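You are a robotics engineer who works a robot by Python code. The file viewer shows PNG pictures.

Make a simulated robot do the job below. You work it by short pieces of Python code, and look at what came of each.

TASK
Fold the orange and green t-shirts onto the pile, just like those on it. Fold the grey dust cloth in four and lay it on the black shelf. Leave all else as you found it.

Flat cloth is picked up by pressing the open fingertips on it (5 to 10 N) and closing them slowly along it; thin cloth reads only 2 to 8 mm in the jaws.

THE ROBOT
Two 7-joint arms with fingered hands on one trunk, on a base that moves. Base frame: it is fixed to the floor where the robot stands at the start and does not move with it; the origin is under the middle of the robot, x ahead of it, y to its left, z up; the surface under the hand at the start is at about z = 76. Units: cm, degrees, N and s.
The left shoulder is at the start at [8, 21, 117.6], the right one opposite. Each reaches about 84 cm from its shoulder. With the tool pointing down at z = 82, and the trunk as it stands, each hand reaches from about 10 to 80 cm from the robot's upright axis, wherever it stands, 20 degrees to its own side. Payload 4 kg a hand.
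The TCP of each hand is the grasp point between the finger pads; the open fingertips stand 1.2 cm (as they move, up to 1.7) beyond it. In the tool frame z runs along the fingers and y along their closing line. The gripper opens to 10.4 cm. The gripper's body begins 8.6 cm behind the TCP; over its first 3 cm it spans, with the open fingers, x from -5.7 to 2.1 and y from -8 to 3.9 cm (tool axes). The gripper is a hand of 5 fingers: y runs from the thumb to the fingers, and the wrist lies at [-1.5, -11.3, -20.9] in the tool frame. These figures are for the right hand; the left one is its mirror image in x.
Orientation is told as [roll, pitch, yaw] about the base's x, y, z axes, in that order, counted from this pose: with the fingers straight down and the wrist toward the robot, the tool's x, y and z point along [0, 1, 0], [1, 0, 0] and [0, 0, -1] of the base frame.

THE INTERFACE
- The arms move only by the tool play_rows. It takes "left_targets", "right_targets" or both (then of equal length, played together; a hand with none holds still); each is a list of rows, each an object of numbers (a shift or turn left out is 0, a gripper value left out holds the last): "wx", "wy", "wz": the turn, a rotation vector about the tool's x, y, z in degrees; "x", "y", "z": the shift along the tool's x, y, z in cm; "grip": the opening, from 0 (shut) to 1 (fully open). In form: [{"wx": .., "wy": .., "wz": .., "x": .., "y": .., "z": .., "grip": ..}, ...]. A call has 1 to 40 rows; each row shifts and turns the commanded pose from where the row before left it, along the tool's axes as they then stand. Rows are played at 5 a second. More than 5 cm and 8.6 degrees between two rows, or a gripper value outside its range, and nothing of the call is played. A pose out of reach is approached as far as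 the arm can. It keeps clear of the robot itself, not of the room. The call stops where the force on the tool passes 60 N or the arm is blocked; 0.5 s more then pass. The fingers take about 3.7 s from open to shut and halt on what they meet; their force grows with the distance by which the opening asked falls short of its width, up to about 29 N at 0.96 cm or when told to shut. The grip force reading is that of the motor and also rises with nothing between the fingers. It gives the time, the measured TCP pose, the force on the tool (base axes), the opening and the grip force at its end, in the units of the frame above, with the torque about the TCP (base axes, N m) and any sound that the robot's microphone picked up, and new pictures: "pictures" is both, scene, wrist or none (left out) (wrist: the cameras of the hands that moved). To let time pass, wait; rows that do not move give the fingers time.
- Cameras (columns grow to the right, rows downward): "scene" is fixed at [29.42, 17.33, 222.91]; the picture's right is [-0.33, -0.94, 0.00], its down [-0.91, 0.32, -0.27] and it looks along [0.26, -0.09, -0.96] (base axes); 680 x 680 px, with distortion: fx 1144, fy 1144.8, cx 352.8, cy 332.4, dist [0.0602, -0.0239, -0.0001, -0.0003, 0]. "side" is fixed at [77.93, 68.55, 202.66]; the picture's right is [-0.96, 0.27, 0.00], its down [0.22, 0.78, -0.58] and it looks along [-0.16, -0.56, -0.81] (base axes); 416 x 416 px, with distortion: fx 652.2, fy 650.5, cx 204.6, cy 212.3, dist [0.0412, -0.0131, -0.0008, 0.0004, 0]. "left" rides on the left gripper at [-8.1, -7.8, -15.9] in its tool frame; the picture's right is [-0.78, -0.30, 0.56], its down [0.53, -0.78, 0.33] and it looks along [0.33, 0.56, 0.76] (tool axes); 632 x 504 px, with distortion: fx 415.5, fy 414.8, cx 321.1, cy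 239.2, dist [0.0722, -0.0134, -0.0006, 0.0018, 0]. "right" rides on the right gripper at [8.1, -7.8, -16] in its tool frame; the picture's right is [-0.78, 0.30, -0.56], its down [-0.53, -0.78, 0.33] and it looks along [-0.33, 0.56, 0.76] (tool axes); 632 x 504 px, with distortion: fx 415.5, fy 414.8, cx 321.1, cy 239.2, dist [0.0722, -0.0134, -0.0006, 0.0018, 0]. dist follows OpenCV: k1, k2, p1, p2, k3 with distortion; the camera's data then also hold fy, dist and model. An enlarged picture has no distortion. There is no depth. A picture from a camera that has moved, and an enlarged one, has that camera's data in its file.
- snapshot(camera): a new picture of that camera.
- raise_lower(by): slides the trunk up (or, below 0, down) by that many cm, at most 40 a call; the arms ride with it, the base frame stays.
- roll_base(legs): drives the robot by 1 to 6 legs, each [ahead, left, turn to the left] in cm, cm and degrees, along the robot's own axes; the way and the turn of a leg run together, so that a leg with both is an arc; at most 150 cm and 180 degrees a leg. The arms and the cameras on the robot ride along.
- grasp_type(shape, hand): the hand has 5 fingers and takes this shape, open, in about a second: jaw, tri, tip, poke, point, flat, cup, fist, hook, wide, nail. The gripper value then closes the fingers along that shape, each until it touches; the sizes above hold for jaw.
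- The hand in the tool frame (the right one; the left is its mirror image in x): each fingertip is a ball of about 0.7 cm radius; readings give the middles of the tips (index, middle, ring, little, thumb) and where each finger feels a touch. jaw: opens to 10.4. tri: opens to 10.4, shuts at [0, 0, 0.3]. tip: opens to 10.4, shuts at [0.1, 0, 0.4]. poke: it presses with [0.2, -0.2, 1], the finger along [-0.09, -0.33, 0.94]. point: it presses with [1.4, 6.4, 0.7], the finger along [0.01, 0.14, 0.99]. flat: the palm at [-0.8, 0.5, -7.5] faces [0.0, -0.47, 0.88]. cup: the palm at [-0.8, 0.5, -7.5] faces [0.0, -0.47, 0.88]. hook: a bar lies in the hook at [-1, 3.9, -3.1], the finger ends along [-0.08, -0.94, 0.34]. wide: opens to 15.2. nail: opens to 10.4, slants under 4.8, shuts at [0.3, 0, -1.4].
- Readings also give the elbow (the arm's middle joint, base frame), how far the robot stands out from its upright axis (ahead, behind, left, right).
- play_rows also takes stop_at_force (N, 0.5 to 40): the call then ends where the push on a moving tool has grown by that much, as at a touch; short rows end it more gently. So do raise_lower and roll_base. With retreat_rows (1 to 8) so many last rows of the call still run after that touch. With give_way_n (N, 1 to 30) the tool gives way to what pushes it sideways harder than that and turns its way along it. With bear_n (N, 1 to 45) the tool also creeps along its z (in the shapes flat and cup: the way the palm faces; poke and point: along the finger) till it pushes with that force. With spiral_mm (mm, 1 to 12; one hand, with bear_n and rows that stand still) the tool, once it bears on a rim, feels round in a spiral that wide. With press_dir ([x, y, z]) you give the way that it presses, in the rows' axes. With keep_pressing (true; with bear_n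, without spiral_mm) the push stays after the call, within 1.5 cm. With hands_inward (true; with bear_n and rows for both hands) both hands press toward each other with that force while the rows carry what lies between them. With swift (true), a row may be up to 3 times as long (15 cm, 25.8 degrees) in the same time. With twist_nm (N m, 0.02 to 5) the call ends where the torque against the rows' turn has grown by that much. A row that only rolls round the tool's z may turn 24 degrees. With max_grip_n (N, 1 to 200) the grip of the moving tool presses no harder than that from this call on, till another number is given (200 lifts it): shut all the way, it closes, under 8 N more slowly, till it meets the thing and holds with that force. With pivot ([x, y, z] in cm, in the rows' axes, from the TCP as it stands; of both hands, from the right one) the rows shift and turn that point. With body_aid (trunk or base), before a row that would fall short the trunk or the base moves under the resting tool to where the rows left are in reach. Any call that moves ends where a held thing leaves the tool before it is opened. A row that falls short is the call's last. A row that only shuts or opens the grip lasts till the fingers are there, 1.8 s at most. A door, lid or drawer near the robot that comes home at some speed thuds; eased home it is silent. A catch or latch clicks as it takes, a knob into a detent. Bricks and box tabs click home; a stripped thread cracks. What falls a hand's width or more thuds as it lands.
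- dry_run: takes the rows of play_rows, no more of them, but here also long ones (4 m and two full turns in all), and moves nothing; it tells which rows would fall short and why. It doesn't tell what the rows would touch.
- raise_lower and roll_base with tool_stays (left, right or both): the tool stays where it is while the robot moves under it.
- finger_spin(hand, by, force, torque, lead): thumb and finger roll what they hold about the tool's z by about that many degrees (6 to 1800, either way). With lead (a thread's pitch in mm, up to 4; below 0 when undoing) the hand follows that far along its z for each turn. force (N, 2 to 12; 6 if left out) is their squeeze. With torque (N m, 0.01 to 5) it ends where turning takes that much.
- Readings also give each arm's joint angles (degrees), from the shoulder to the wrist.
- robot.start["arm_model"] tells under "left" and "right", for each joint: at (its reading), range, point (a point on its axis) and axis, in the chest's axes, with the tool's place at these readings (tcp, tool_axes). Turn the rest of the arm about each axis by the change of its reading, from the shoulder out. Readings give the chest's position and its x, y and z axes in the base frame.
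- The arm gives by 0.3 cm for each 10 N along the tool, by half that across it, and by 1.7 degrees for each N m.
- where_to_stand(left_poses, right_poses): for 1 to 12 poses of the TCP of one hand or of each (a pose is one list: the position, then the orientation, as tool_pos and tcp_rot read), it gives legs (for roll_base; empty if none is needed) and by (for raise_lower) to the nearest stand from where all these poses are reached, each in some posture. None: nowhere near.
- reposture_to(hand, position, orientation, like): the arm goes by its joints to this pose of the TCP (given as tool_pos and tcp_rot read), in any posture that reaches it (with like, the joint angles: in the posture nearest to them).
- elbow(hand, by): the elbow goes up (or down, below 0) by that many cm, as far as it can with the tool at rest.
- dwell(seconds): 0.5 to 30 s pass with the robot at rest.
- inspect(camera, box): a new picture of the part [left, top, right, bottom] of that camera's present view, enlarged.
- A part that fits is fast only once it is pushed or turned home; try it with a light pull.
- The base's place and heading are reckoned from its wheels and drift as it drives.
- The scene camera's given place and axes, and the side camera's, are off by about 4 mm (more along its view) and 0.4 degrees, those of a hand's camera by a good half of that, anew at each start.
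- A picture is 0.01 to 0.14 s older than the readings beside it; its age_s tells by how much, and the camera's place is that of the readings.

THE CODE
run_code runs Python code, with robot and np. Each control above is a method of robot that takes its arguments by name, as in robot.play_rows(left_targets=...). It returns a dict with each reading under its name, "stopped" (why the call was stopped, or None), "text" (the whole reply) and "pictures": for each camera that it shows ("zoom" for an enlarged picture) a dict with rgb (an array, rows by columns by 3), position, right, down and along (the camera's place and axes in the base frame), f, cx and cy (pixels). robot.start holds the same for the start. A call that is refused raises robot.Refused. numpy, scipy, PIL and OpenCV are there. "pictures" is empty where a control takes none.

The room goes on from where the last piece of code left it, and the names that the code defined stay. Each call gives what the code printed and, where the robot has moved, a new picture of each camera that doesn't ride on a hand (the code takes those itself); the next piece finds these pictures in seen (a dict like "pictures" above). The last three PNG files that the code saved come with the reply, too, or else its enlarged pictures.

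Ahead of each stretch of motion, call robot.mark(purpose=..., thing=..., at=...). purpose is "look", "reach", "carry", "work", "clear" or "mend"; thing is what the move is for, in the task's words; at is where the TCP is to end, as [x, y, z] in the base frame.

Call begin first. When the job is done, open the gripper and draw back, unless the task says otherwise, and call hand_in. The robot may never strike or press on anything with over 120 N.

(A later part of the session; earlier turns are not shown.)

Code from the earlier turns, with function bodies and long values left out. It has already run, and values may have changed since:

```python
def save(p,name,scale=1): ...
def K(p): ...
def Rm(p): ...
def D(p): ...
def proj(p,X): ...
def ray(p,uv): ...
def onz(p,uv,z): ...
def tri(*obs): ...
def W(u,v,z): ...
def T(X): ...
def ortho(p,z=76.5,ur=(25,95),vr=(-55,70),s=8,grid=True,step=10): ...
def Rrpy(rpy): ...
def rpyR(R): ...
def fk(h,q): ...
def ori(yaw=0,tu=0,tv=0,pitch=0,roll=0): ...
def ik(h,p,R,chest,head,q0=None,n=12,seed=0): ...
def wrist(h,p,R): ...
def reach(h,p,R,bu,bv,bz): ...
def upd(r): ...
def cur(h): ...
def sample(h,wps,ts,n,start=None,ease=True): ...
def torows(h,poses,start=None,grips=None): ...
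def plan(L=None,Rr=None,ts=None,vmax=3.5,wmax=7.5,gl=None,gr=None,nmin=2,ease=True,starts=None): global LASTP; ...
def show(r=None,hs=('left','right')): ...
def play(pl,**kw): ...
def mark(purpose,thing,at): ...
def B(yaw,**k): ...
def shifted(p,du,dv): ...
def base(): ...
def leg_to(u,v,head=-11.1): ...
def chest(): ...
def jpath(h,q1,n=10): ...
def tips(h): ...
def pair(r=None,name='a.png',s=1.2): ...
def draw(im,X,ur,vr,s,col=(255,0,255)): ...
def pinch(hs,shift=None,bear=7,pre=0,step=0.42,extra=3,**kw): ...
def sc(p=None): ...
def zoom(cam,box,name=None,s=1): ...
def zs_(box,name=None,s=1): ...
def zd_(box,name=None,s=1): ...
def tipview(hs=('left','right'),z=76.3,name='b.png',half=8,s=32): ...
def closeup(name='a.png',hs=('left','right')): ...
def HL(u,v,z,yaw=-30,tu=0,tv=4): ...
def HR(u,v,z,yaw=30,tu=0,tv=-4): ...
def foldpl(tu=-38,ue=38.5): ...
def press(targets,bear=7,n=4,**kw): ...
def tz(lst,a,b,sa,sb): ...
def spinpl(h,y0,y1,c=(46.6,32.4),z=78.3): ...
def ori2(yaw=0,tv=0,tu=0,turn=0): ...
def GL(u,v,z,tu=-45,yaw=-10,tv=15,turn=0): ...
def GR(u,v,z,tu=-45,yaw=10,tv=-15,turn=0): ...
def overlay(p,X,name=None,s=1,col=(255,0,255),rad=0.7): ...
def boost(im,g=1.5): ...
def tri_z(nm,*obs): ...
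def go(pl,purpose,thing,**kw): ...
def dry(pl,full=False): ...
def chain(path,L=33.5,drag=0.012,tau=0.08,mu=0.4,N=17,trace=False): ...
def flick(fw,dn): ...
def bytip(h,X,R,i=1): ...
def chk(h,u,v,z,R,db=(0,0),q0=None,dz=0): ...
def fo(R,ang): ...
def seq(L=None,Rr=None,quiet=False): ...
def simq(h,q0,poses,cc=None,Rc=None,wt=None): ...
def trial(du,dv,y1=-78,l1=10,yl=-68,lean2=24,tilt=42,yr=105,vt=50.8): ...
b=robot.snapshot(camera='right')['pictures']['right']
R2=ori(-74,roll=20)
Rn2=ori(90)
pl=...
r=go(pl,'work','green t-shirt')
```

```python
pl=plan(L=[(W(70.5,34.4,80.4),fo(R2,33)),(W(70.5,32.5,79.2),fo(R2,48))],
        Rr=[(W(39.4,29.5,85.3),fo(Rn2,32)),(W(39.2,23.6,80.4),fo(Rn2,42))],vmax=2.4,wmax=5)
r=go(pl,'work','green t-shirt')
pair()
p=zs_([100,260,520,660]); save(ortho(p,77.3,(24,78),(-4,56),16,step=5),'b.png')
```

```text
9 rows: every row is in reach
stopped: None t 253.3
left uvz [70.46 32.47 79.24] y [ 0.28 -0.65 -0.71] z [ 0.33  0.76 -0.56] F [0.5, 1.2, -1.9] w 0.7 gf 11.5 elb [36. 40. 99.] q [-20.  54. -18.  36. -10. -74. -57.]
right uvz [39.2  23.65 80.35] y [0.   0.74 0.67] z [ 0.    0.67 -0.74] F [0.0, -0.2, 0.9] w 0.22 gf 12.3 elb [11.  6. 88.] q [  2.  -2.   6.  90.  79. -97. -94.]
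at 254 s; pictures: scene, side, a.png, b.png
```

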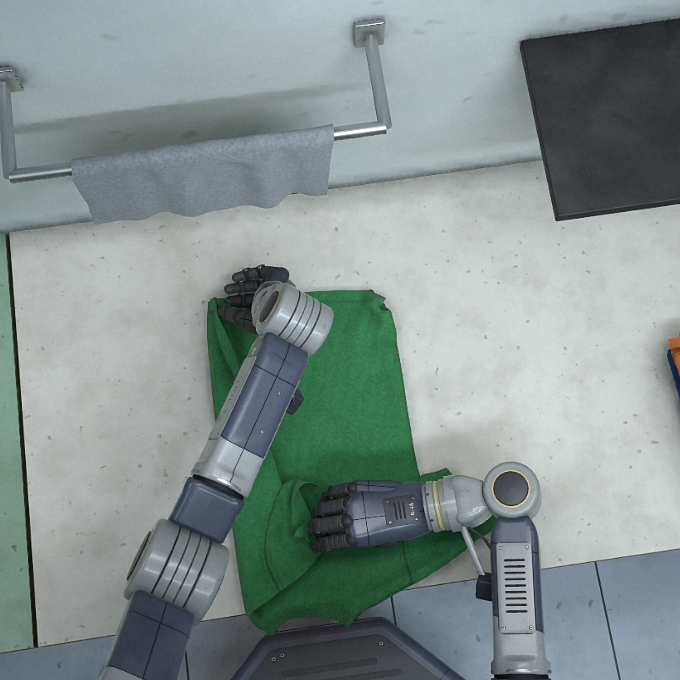

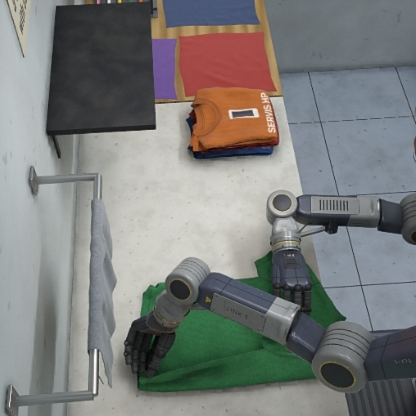

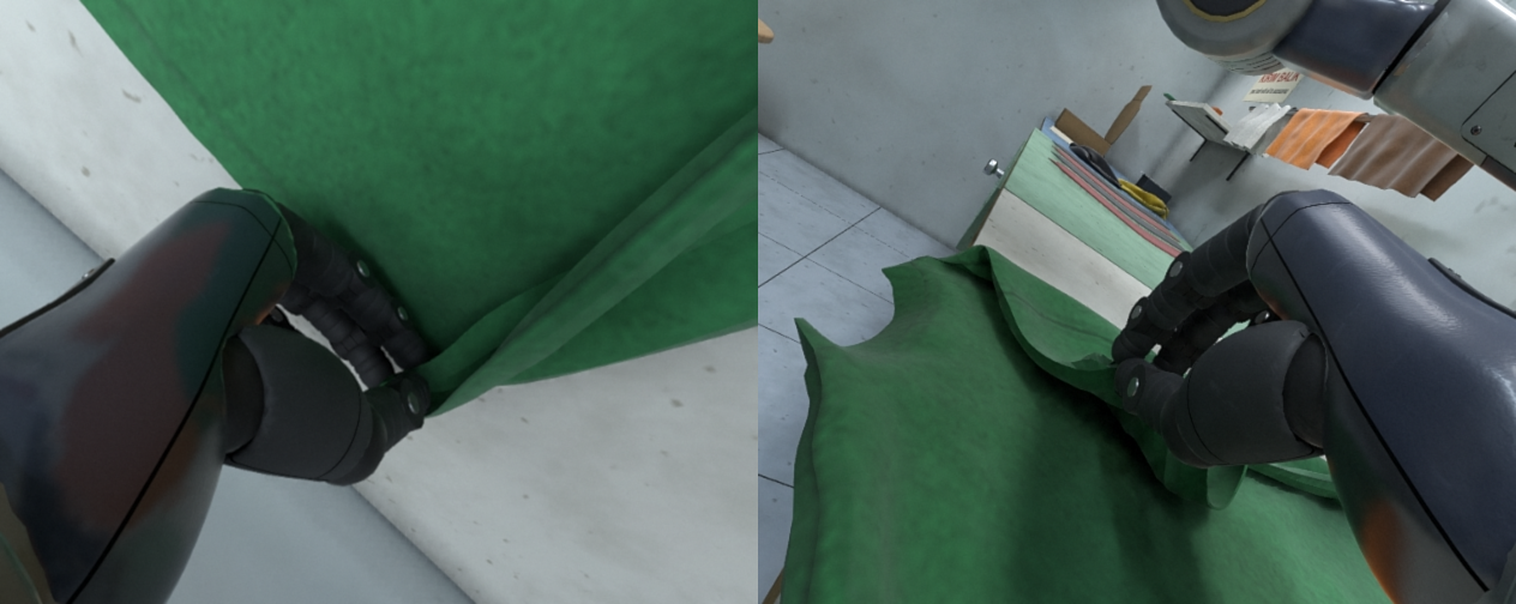

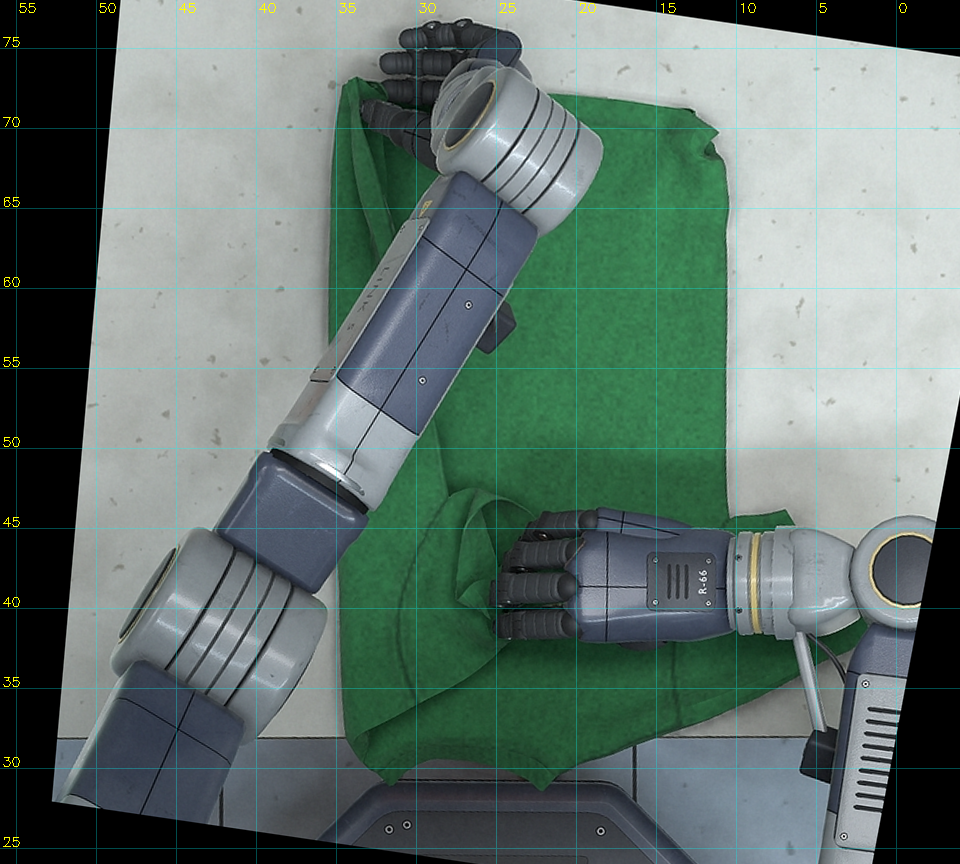

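```python
z=zs_([230,450,380,600],'a.png',1.4)
z2=zs_([180,250,330,400],'b.png',1.4)
z3=zd_([120,290,350,416],'c.png',2.6)
print(T(tips('left')),T(tips('right')))
```

```text
[[70.29 32.14 78.19]
 [71.81 31.95 78.82]
 [73.09 31.84 79.92]
 [74.14 30.68 81.2 ]
 [70.27 32.91 79.55]] [[38.66 24.66 80.72]
 [40.38 24.42 80.54]
 [42.1  23.98 80.55]
 [43.4  23.27 81.68]
 [39.1  23.63 80.32]]
at 254 s; pictures: a.png, b.png, c.png
```

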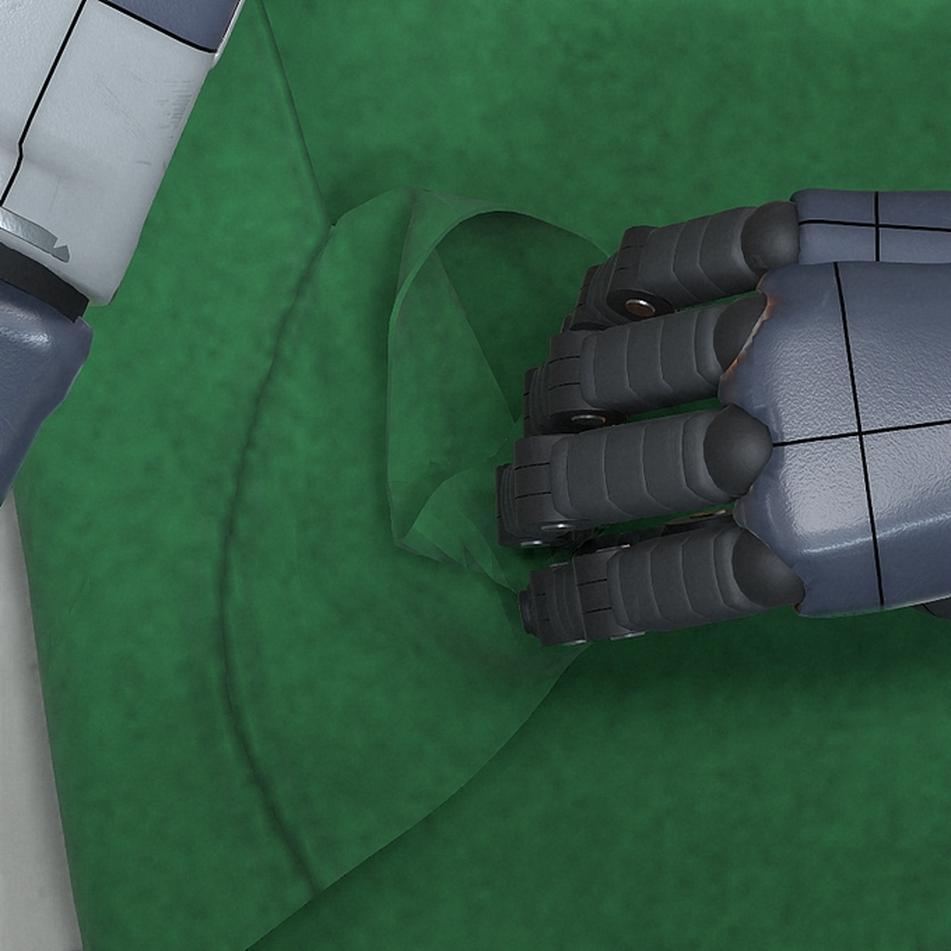

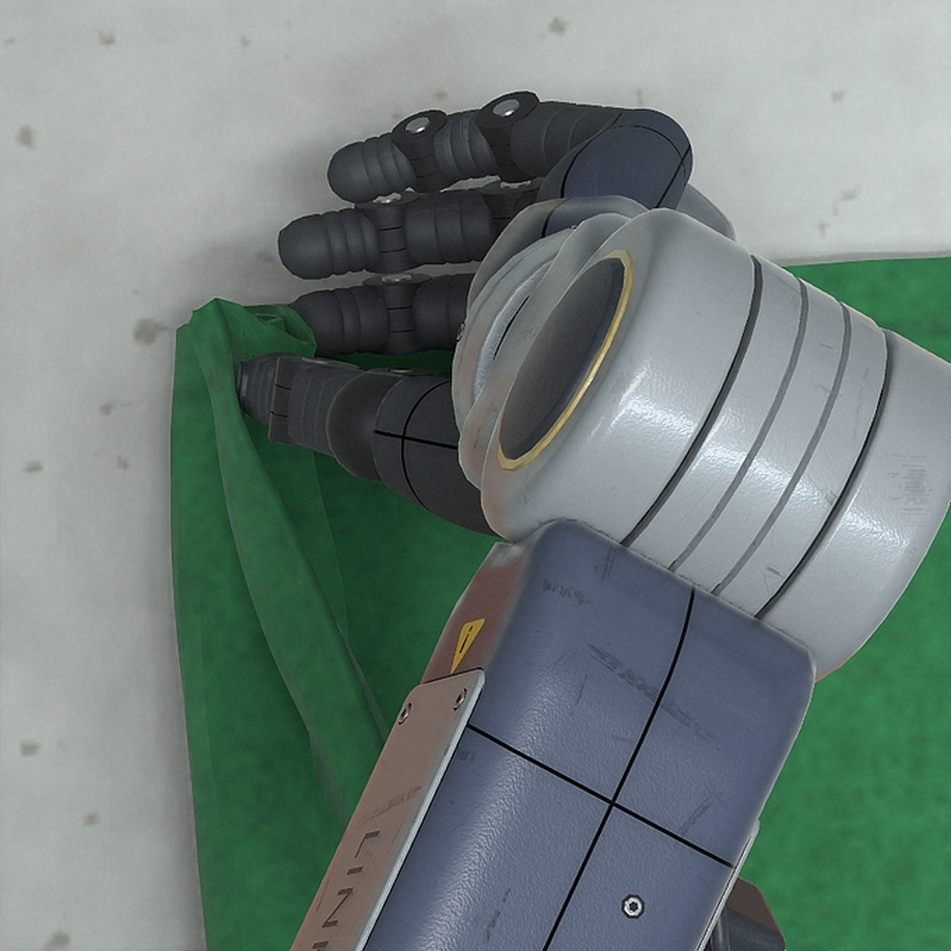

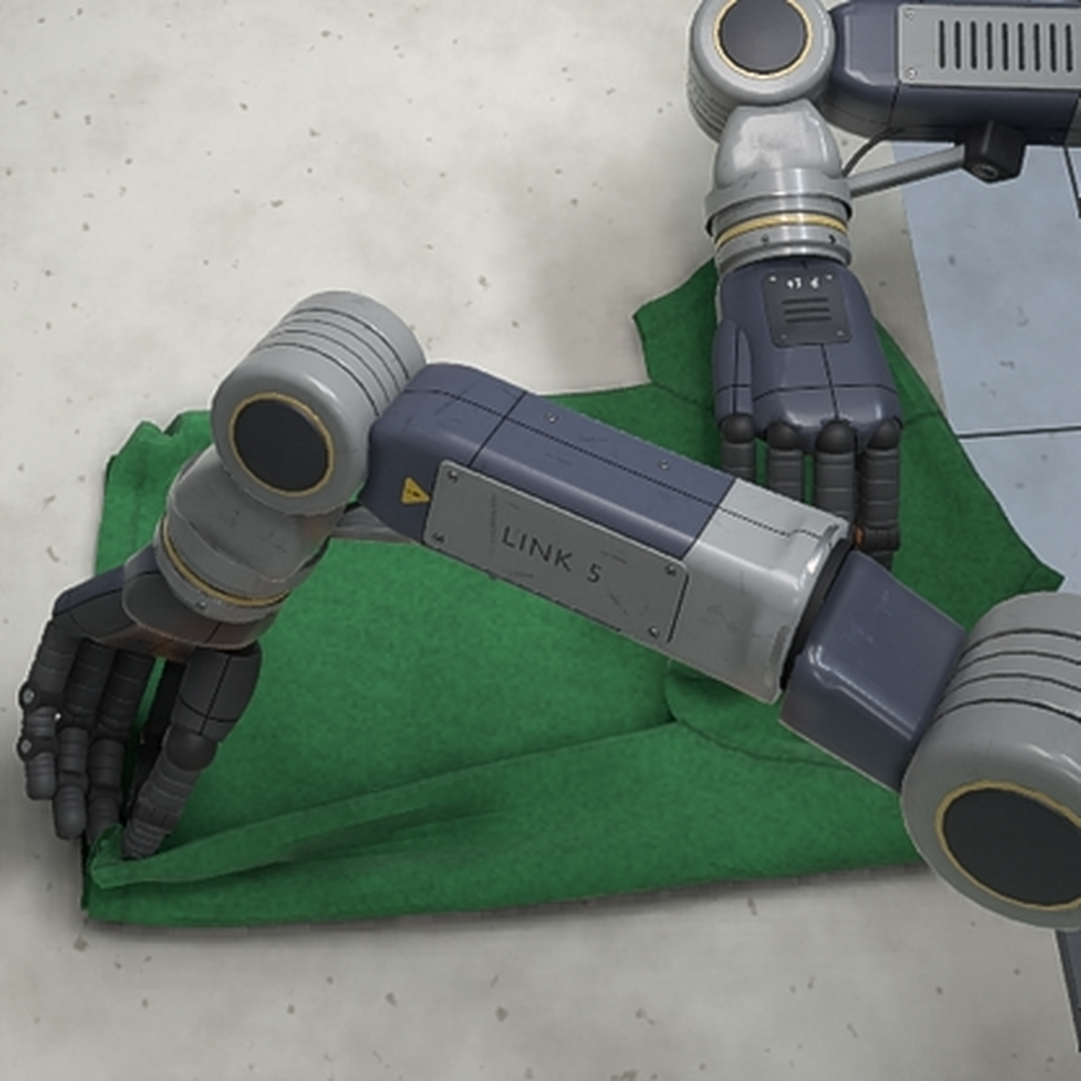

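```python
R3=ori(-76,roll=16)
pl=plan(L=[(W(70.5,32.9,80.0),fo(R2,36)),(W(70.4,33.5,80.2),fo(R2,20)),(W(70.2,33.6,79.5),fo(R3,4))],
        Rr=[(W(39.5,24.4,81.0),fo(Rn2,32)),(W(40.2,25.8,80.8),fo(Rn2,17)),(W(40.8,26.3,79.3),fo(Rn2,2))],gl={0:0.45},gr={0:0.45},vmax=2,wmax=5.5)
r=go(pl,'clear','green t-shirt')
pair()
z3=zd_([120,290,350,416],'c.png',2.6)
p=zs_([100,260,520,660]); save(ortho(p,77.3,(24,78),(-4,56),16,step=5),'b.png')
print(T(tips('left')),T(tips('right')))
```

```text
11 rows: every row is in reach
stopped: None t 256.3
left uvz [70.21 33.65 79.51] y [ 0.24 -0.97 -0.07] z [ 0.26  0.13 -0.95] F [-0.3, 0.7, -1.0] w 4.54 gf 0.0 elb [34. 45. 95.] q [ -6.  45.   1.  52.  27. -73. -79.]
right uvz [40.81 26.41 79.36] y [-0.01  1.    0.04] z [ 0.    0.04 -1.  ] F [-1.2, -0.7, 1.1] w 4.48 gf 0.0 elb [16.  5. 88.] q [-11.   8.  -8. 102.  38. -94. -63.]
[[70.45 30.71 78.7 ]
 [72.08 31.02 79.28]
 [73.55 31.26 80.12]
 [74.72 31.17 81.66]
 [69.63 36.7  79.5 ]] [[40.18 29.4  79.01]
 [41.97 29.55 79.09]
 [43.64 29.47 79.52]
 [45.12 29.75 80.71]
 [40.81 23.26 78.98]]
at 256 s; pictures: scene, side, a.png, c.png, b.png
```

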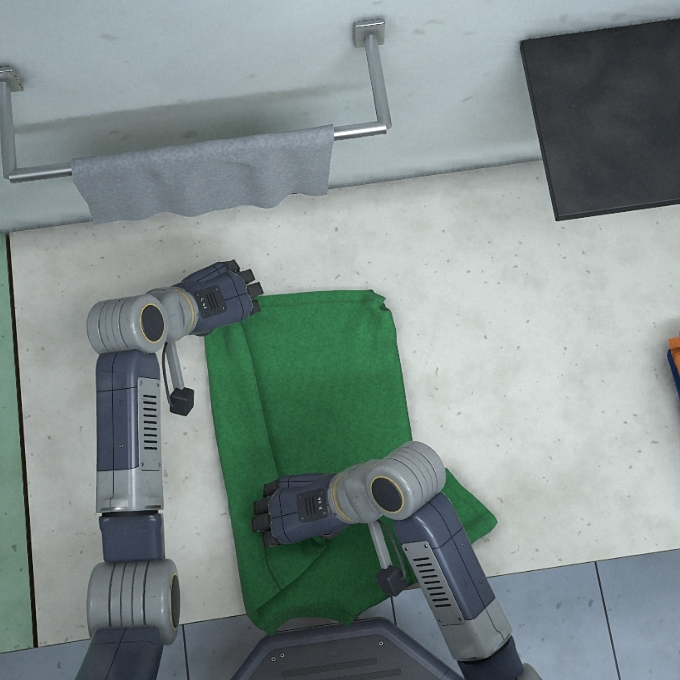

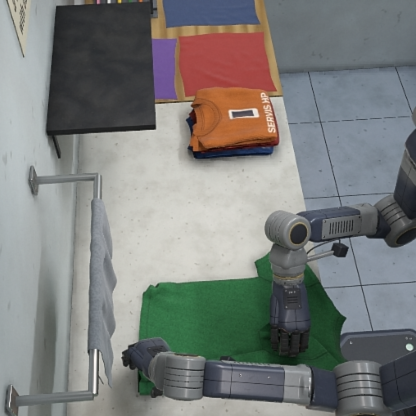

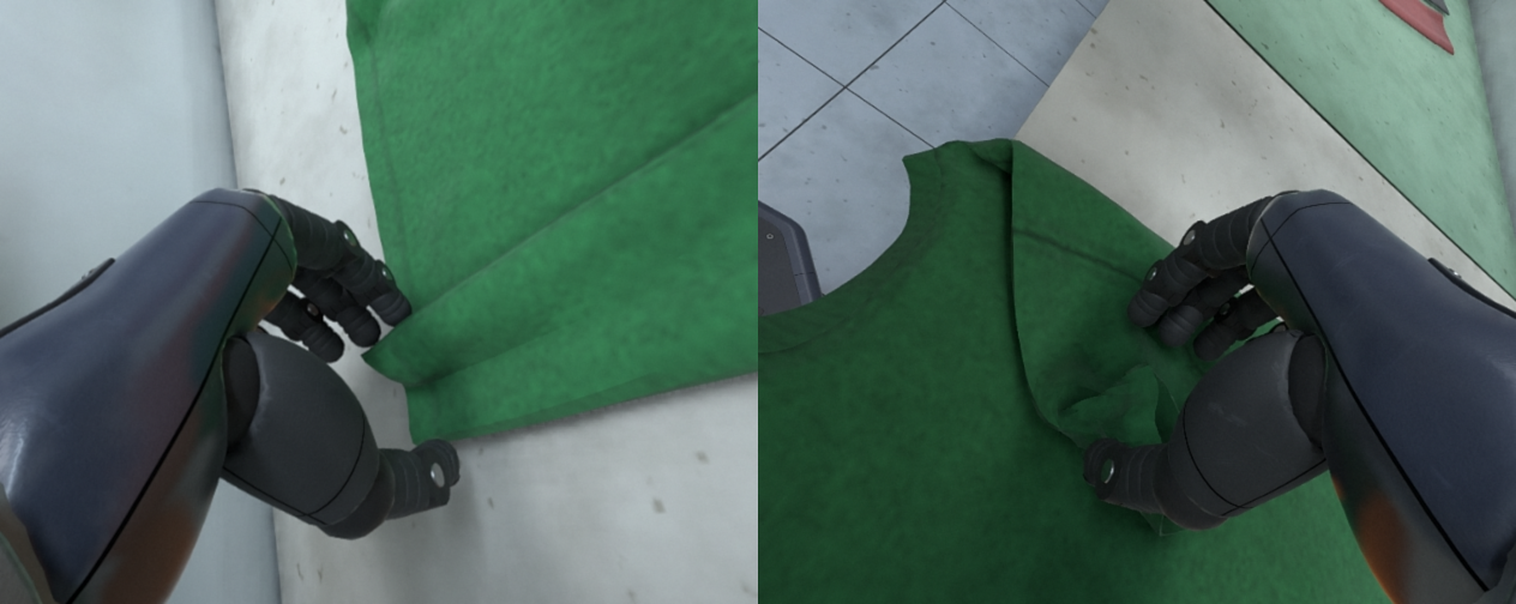

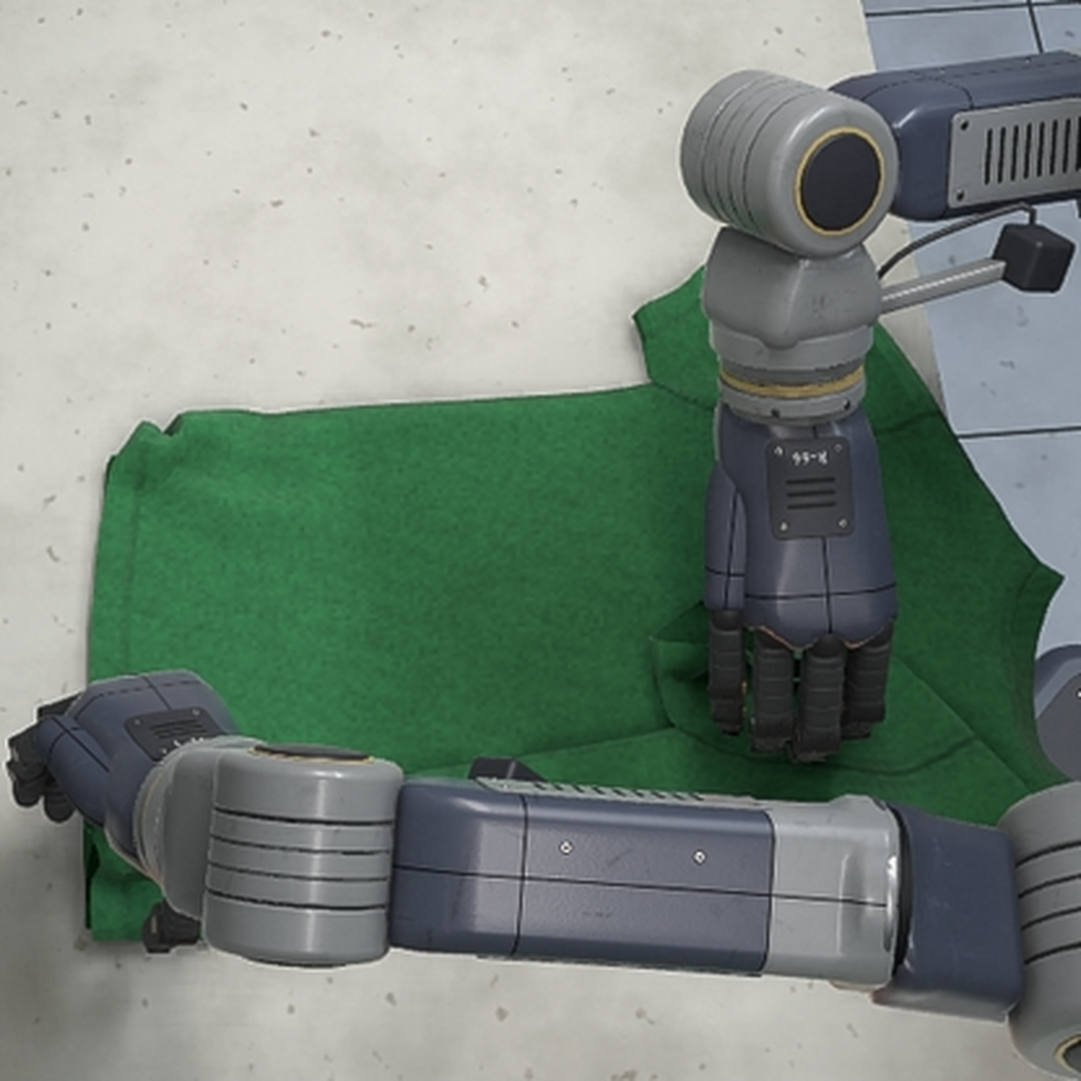

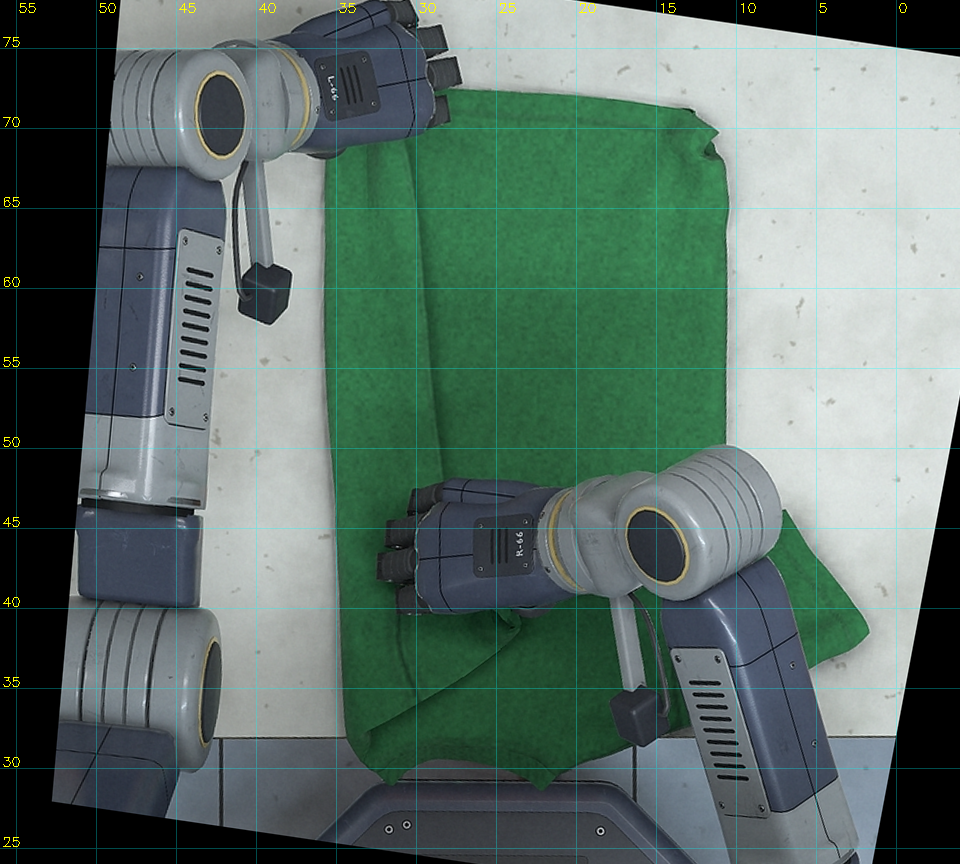

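```python
R4=ori(-74,roll=18)
pl=plan(L=[(W(70.2,32.4,78.95),fo(R3,0)),(W(70.1,27.5,78.9),fo(R4,0)),(W(69.8,24.0,79.4),R4)],
        Rr=[(W(40.8,24.8,78.6),Rn2),(W(40.6,19.5,78.4),Rn2),(W(40.2,15.3,78.5),Rn2)],vmax=1.6,wmax=5.5)
r=go(pl,'work','green t-shirt')
pair()
z3=zd_([120,230,360,416],'c.png',2.6)
p=zs_([100,260,520,660]); save(ortho(p,77.3,(24,78),(-4,56),16,step=5),'b.png')
```

```text
10 rows: every row is in reach
stopped: None t 258.6
left uvz [69.78 23.97 79.37] y [ 0.28 -0.96 -0.01] z [ 0.29  0.09 -0.95] F [-0.6, 2.0, -1.7] w 4.54 gf 0.1 elb [33. 42. 95.] q [-16.  46.   0.  50.  25. -63. -69.]
right uvz [40.13 15.27 78.51] y [0. 1. 0.] z [-0.01  0.   -1.  ] F [-1.1, 0.5, 0.1] w 4.48 gf 0.0 elb [14.  5. 88.] q [   1.    4.    2.  106.   39. -107.  -80.]
at 259 s; pictures: scene, side, a.png, c.png, b.png
```

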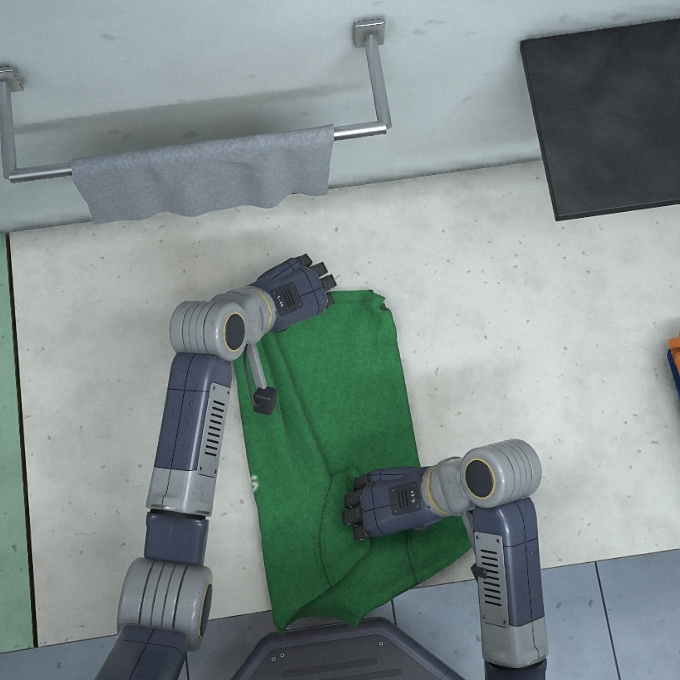

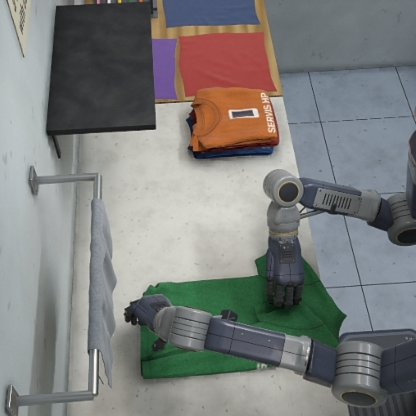

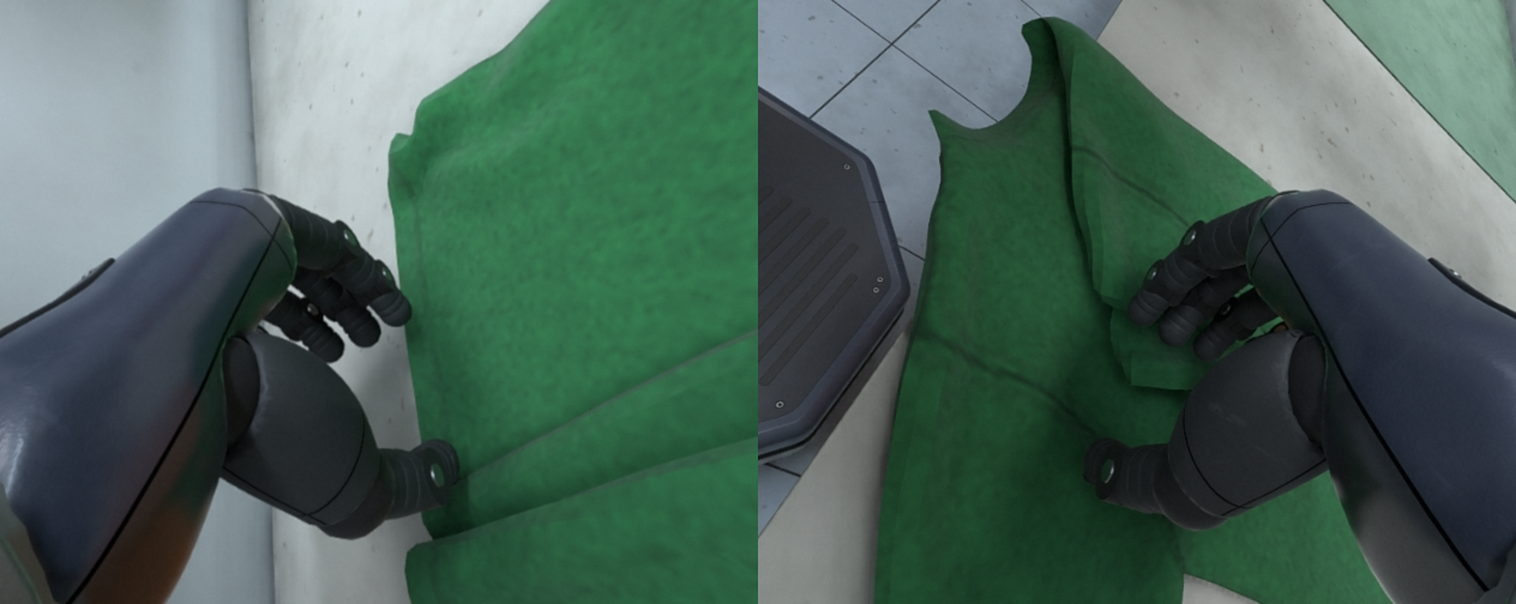

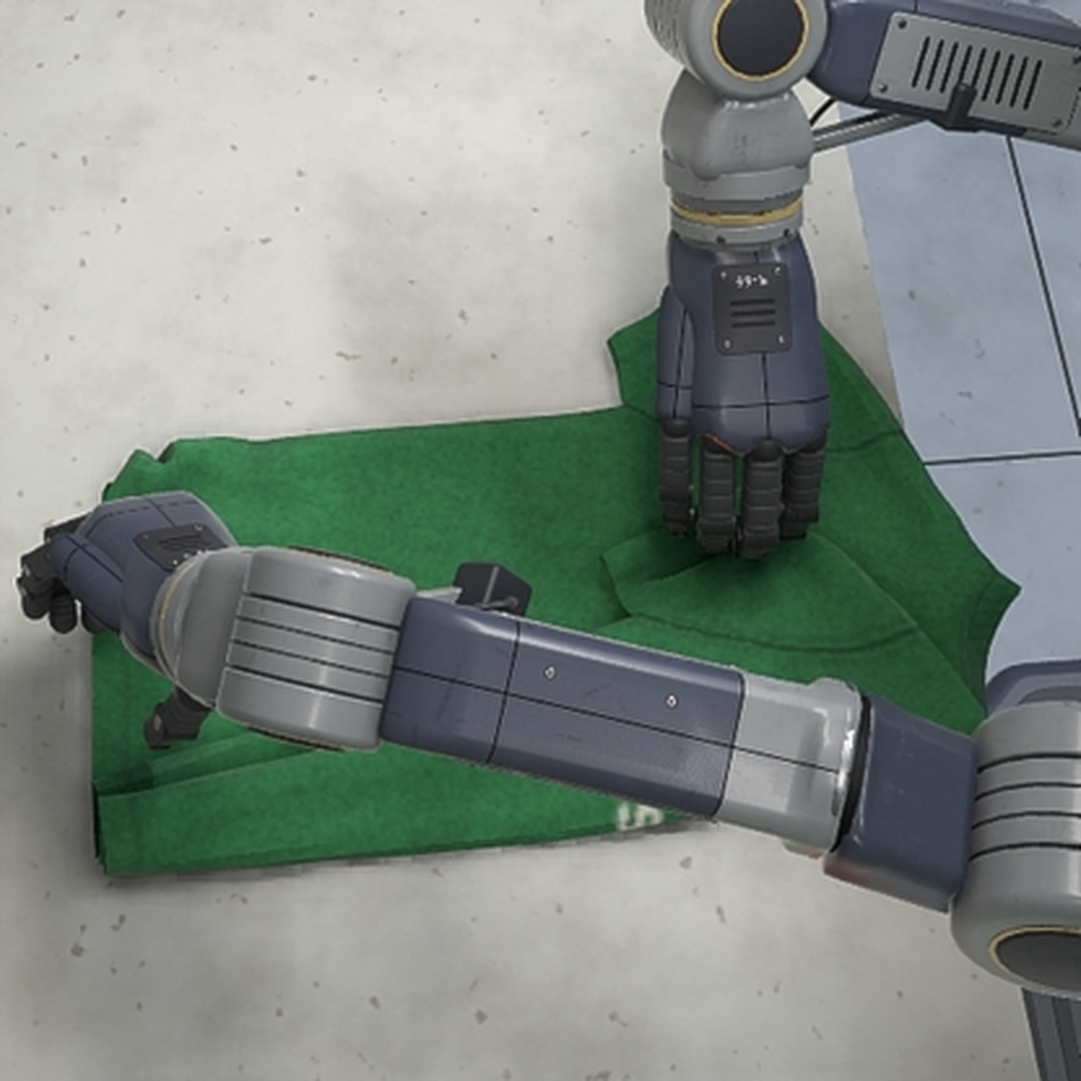

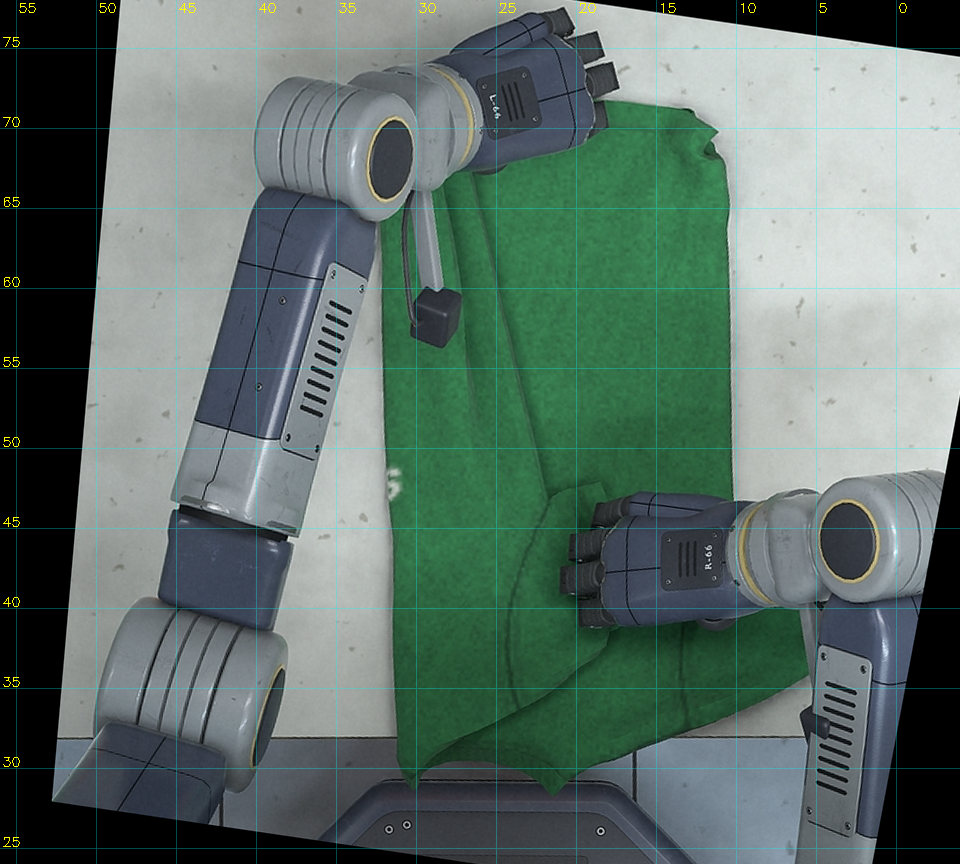

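```python
RLs=ori(-4,roll=0)
pl=plan(L=[(W(68,25,82.5),ori(-66,roll=14)),(W(57,26.5,83.5),ori(-35,roll=6)),(W(48,25.2,81.5),RLs),(W(47,24.8,79.8),RLs)],
        Rr=[(W(40.5,14.3,80.2),Rn2),(W(42,12.2,80.2),Rn2),(W(43.3,11.6,78.8),Rn2),(W(43.5,11.5,78.1),Rn2)],gl={0.2:0.95},vmax=3.5,wmax=8)
r=dry(pl)
pl2=seq([(W(57,26.5,83.5),ori(-35,roll=6)),(W(47,24.8,79.8),RLs),(W(47,24.8,77.6),RLs),(W(47,31.2,77.6),RLs)],[(W(42,12.2,80.2),Rn2)]+[(W(43.5,11.5,77.4),Rn2)]*3)
```

```text
13 rows: every row is in reach
every row is in reach
at 259 s; pictures: scene, side
```

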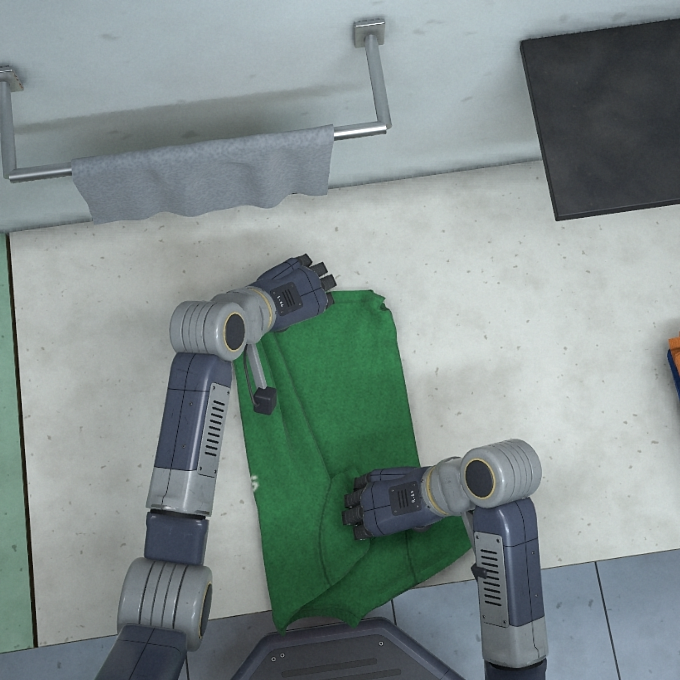

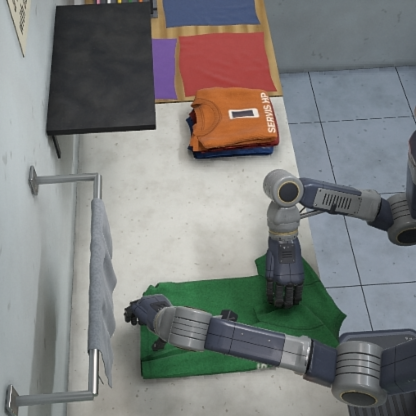

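```python
pl=plan(L=[(W(68,25,82.5),ori(-66,roll=14)),(W(57,26.5,83.5),ori(-35,roll=6)),(W(48,25.2,81.5),RLs),(W(47,24.8,79.8),RLs)],
        Rr=[(W(40.4,14.8,80.2),Rn2),(W(42,12.2,80.2),Rn2),(W(43.3,11.6,78.8),Rn2),(W(43.5,11.5,78.1),Rn2)],gl={0.2:0.95},vmax=3.5,wmax=8)
r=go(pl,'mend','green t-shirt')
pair()
p=zs_([100,260,520,660]); save(ortho(p,77.3,(24,78),(-4,56),16,step=5),'b.png')
tipview(z=77.2,half=10,s=28,name='c.png')
print(T(tips('left')),T(tips('right')))
```

```text
13 rows: every row is in reach
stopped: None t 261.8
left uvz [46.97 24.76 79.71] y [ 1.   -0.07  0.01] z [ 0.01 -0.   -1.  ] F [0.2, 1.5, -0.1] w 9.61 gf 0.0 elb [16. 46. 88.] q [-40.   8.  -3. 104. -22. -82.  36.]
right uvz [43.49 11.49 78.12] y [ 0.  1. -0.] z [ 0. -0. -1.] F [-1.2, 1.0, -0.2] w 4.48 gf 0.1 elb [17.  5. 88.] q [   5.   11.    4.   98.   38. -110.  -86.]
[[52.33 23.81 79.29]
 [52.72 25.49 79.32]
 [52.86 27.22 79.75]
 [52.53 28.61 81.32]
 [41.37 25.25 79.49]] [[42.89 14.47 77.64]
 [44.68 14.61 77.72]
 [46.35 14.53 78.15]
 [47.83 14.85 79.33]
 [43.47  8.33 77.88]]
at 262 s; pictures: scene, side, a.png, b.png, c.png
```

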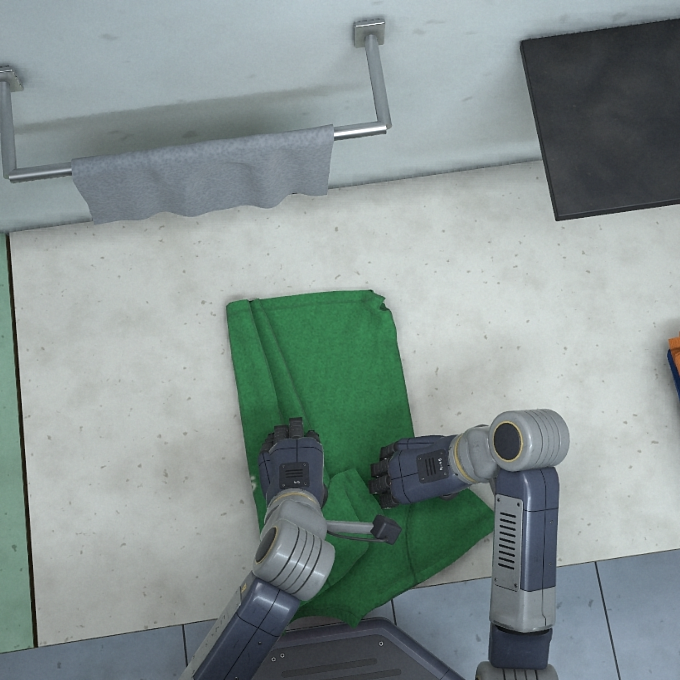

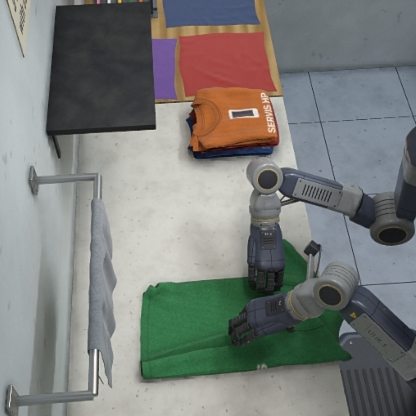

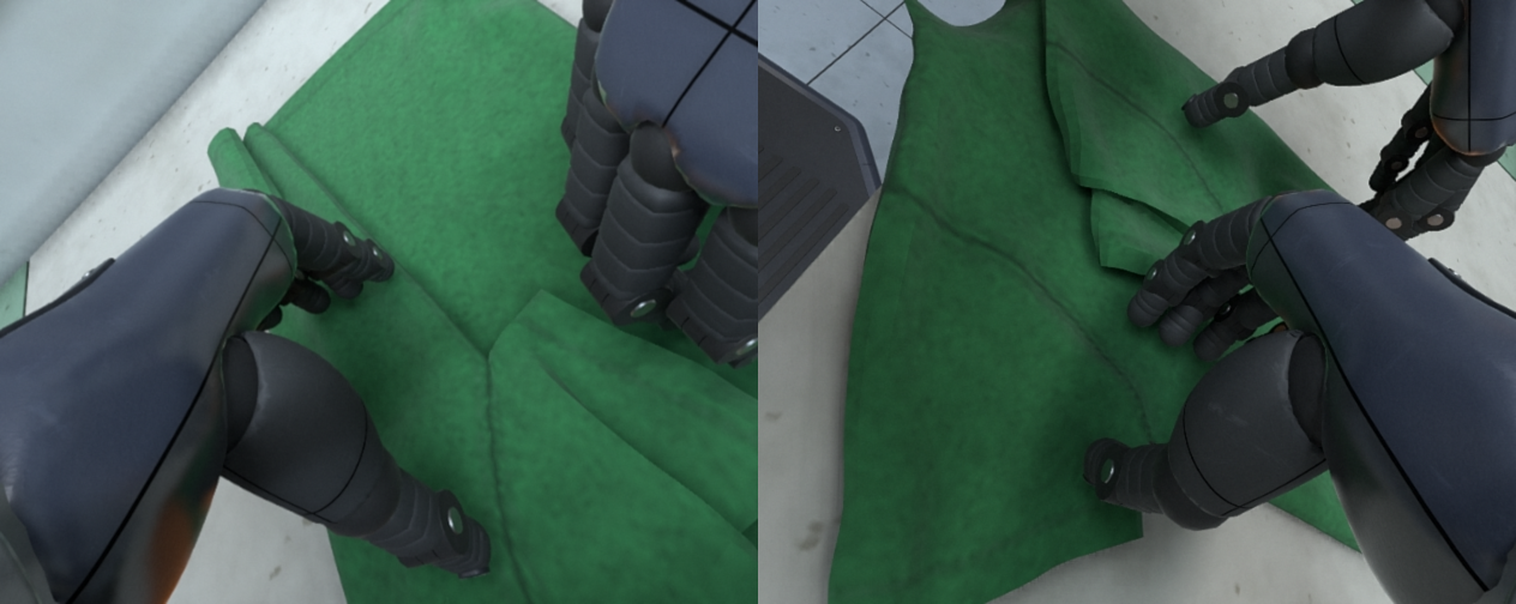

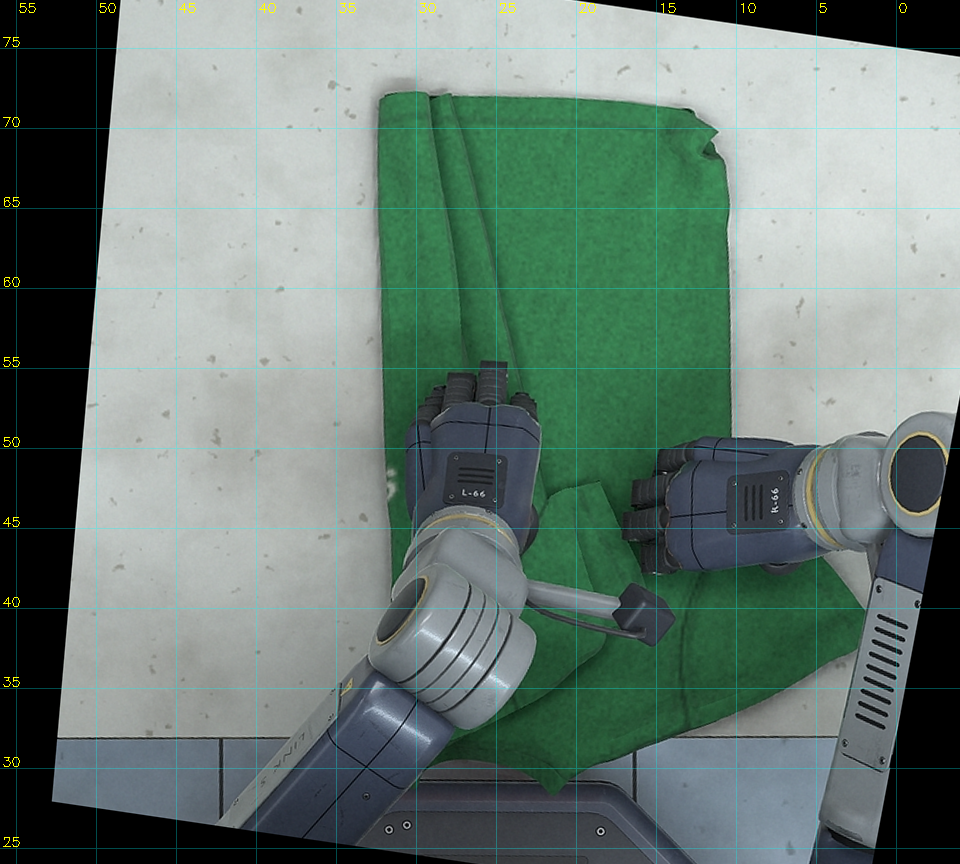

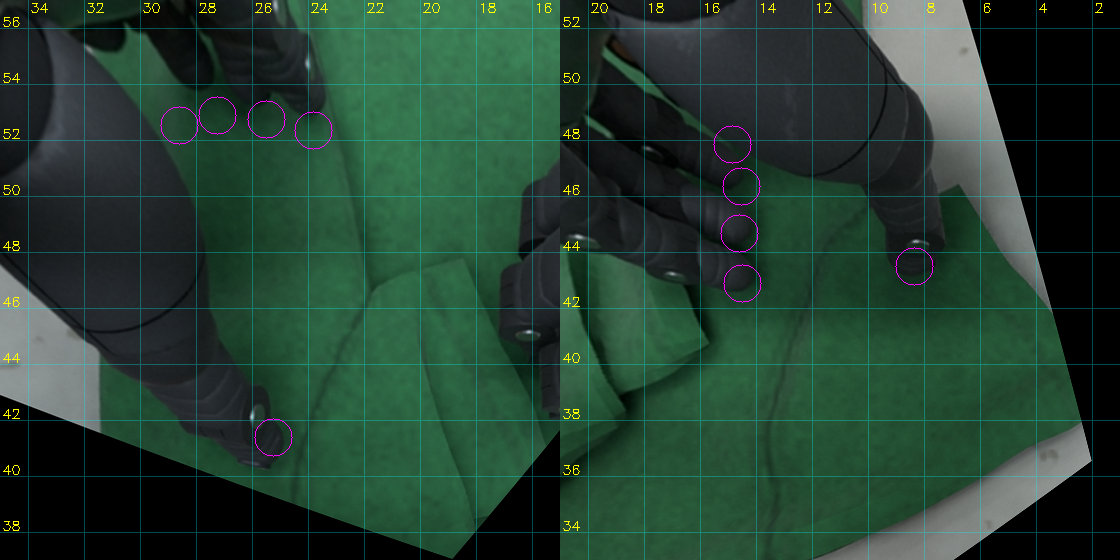

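```python
mark('mend','green t-shirt',W(47,24.9,77.7))
r=upd(robot.play_rows(right_targets=[dict(z=0.4)]+[{}]*4,bear_n=6,keep_pressing=True)); show(r,['right'])
r=press({'left':W(47,24.9,78.1)},bear=3,n=3)
print(T(tips('left')))
zl=T(cur('left')[0])[2]
pl=plan(L=[(W(47,28.6,zl+0.05),RLs)],vmax=0.9)
r=go(pl,'mend','green t-shirt')
p=zs_([100,260,520,660]); save(ortho(p,77.3,(24,78),(-4,56),16,step=5),'b.png'); pair()
```

```text
stopped: None t 263.3
right uvz [43.49 11.51 77.32] y [0. 1. 0.] z [ 0.01  0.   -1.  ] F [-1.3, -0.5, 5.4] w 4.77 gf 0.2 elb [17.  5. 88.] q [   6.   10.    4.   97.   38. -109.  -88.]
stopped: None t 265.0
left uvz [46.97 24.91 77.46] y [ 1.   -0.07  0.01] z [ 0.01 -0.   -1.  ] F [0.5, 0.6, 1.4] w 9.61 gf 0.0 elb [15. 47. 88.] q [-40.   6.  -3. 101. -22. -77.  38.]
[[52.37 23.86 77.16]
 [52.72 25.59 77.05]
 [52.86 27.37 77.5 ]
 [52.53 28.76 79.07]
 [41.38 25.4  77.24]]
6 rows: every row is in reach
stopped: None t 266.7
left uvz [47.01 28.65 77.5 ] y [ 1.   -0.07 -0.  ] z [-0. -0. -1.] F [-0.7, -1.3, 0.8] w 9.59 gf 0.0 elb [13. 48. 88.] q [-36.   2.  -0. 105. -19. -76.  32.]
at 267 s; pictures: scene, side, b.png, a.png
```

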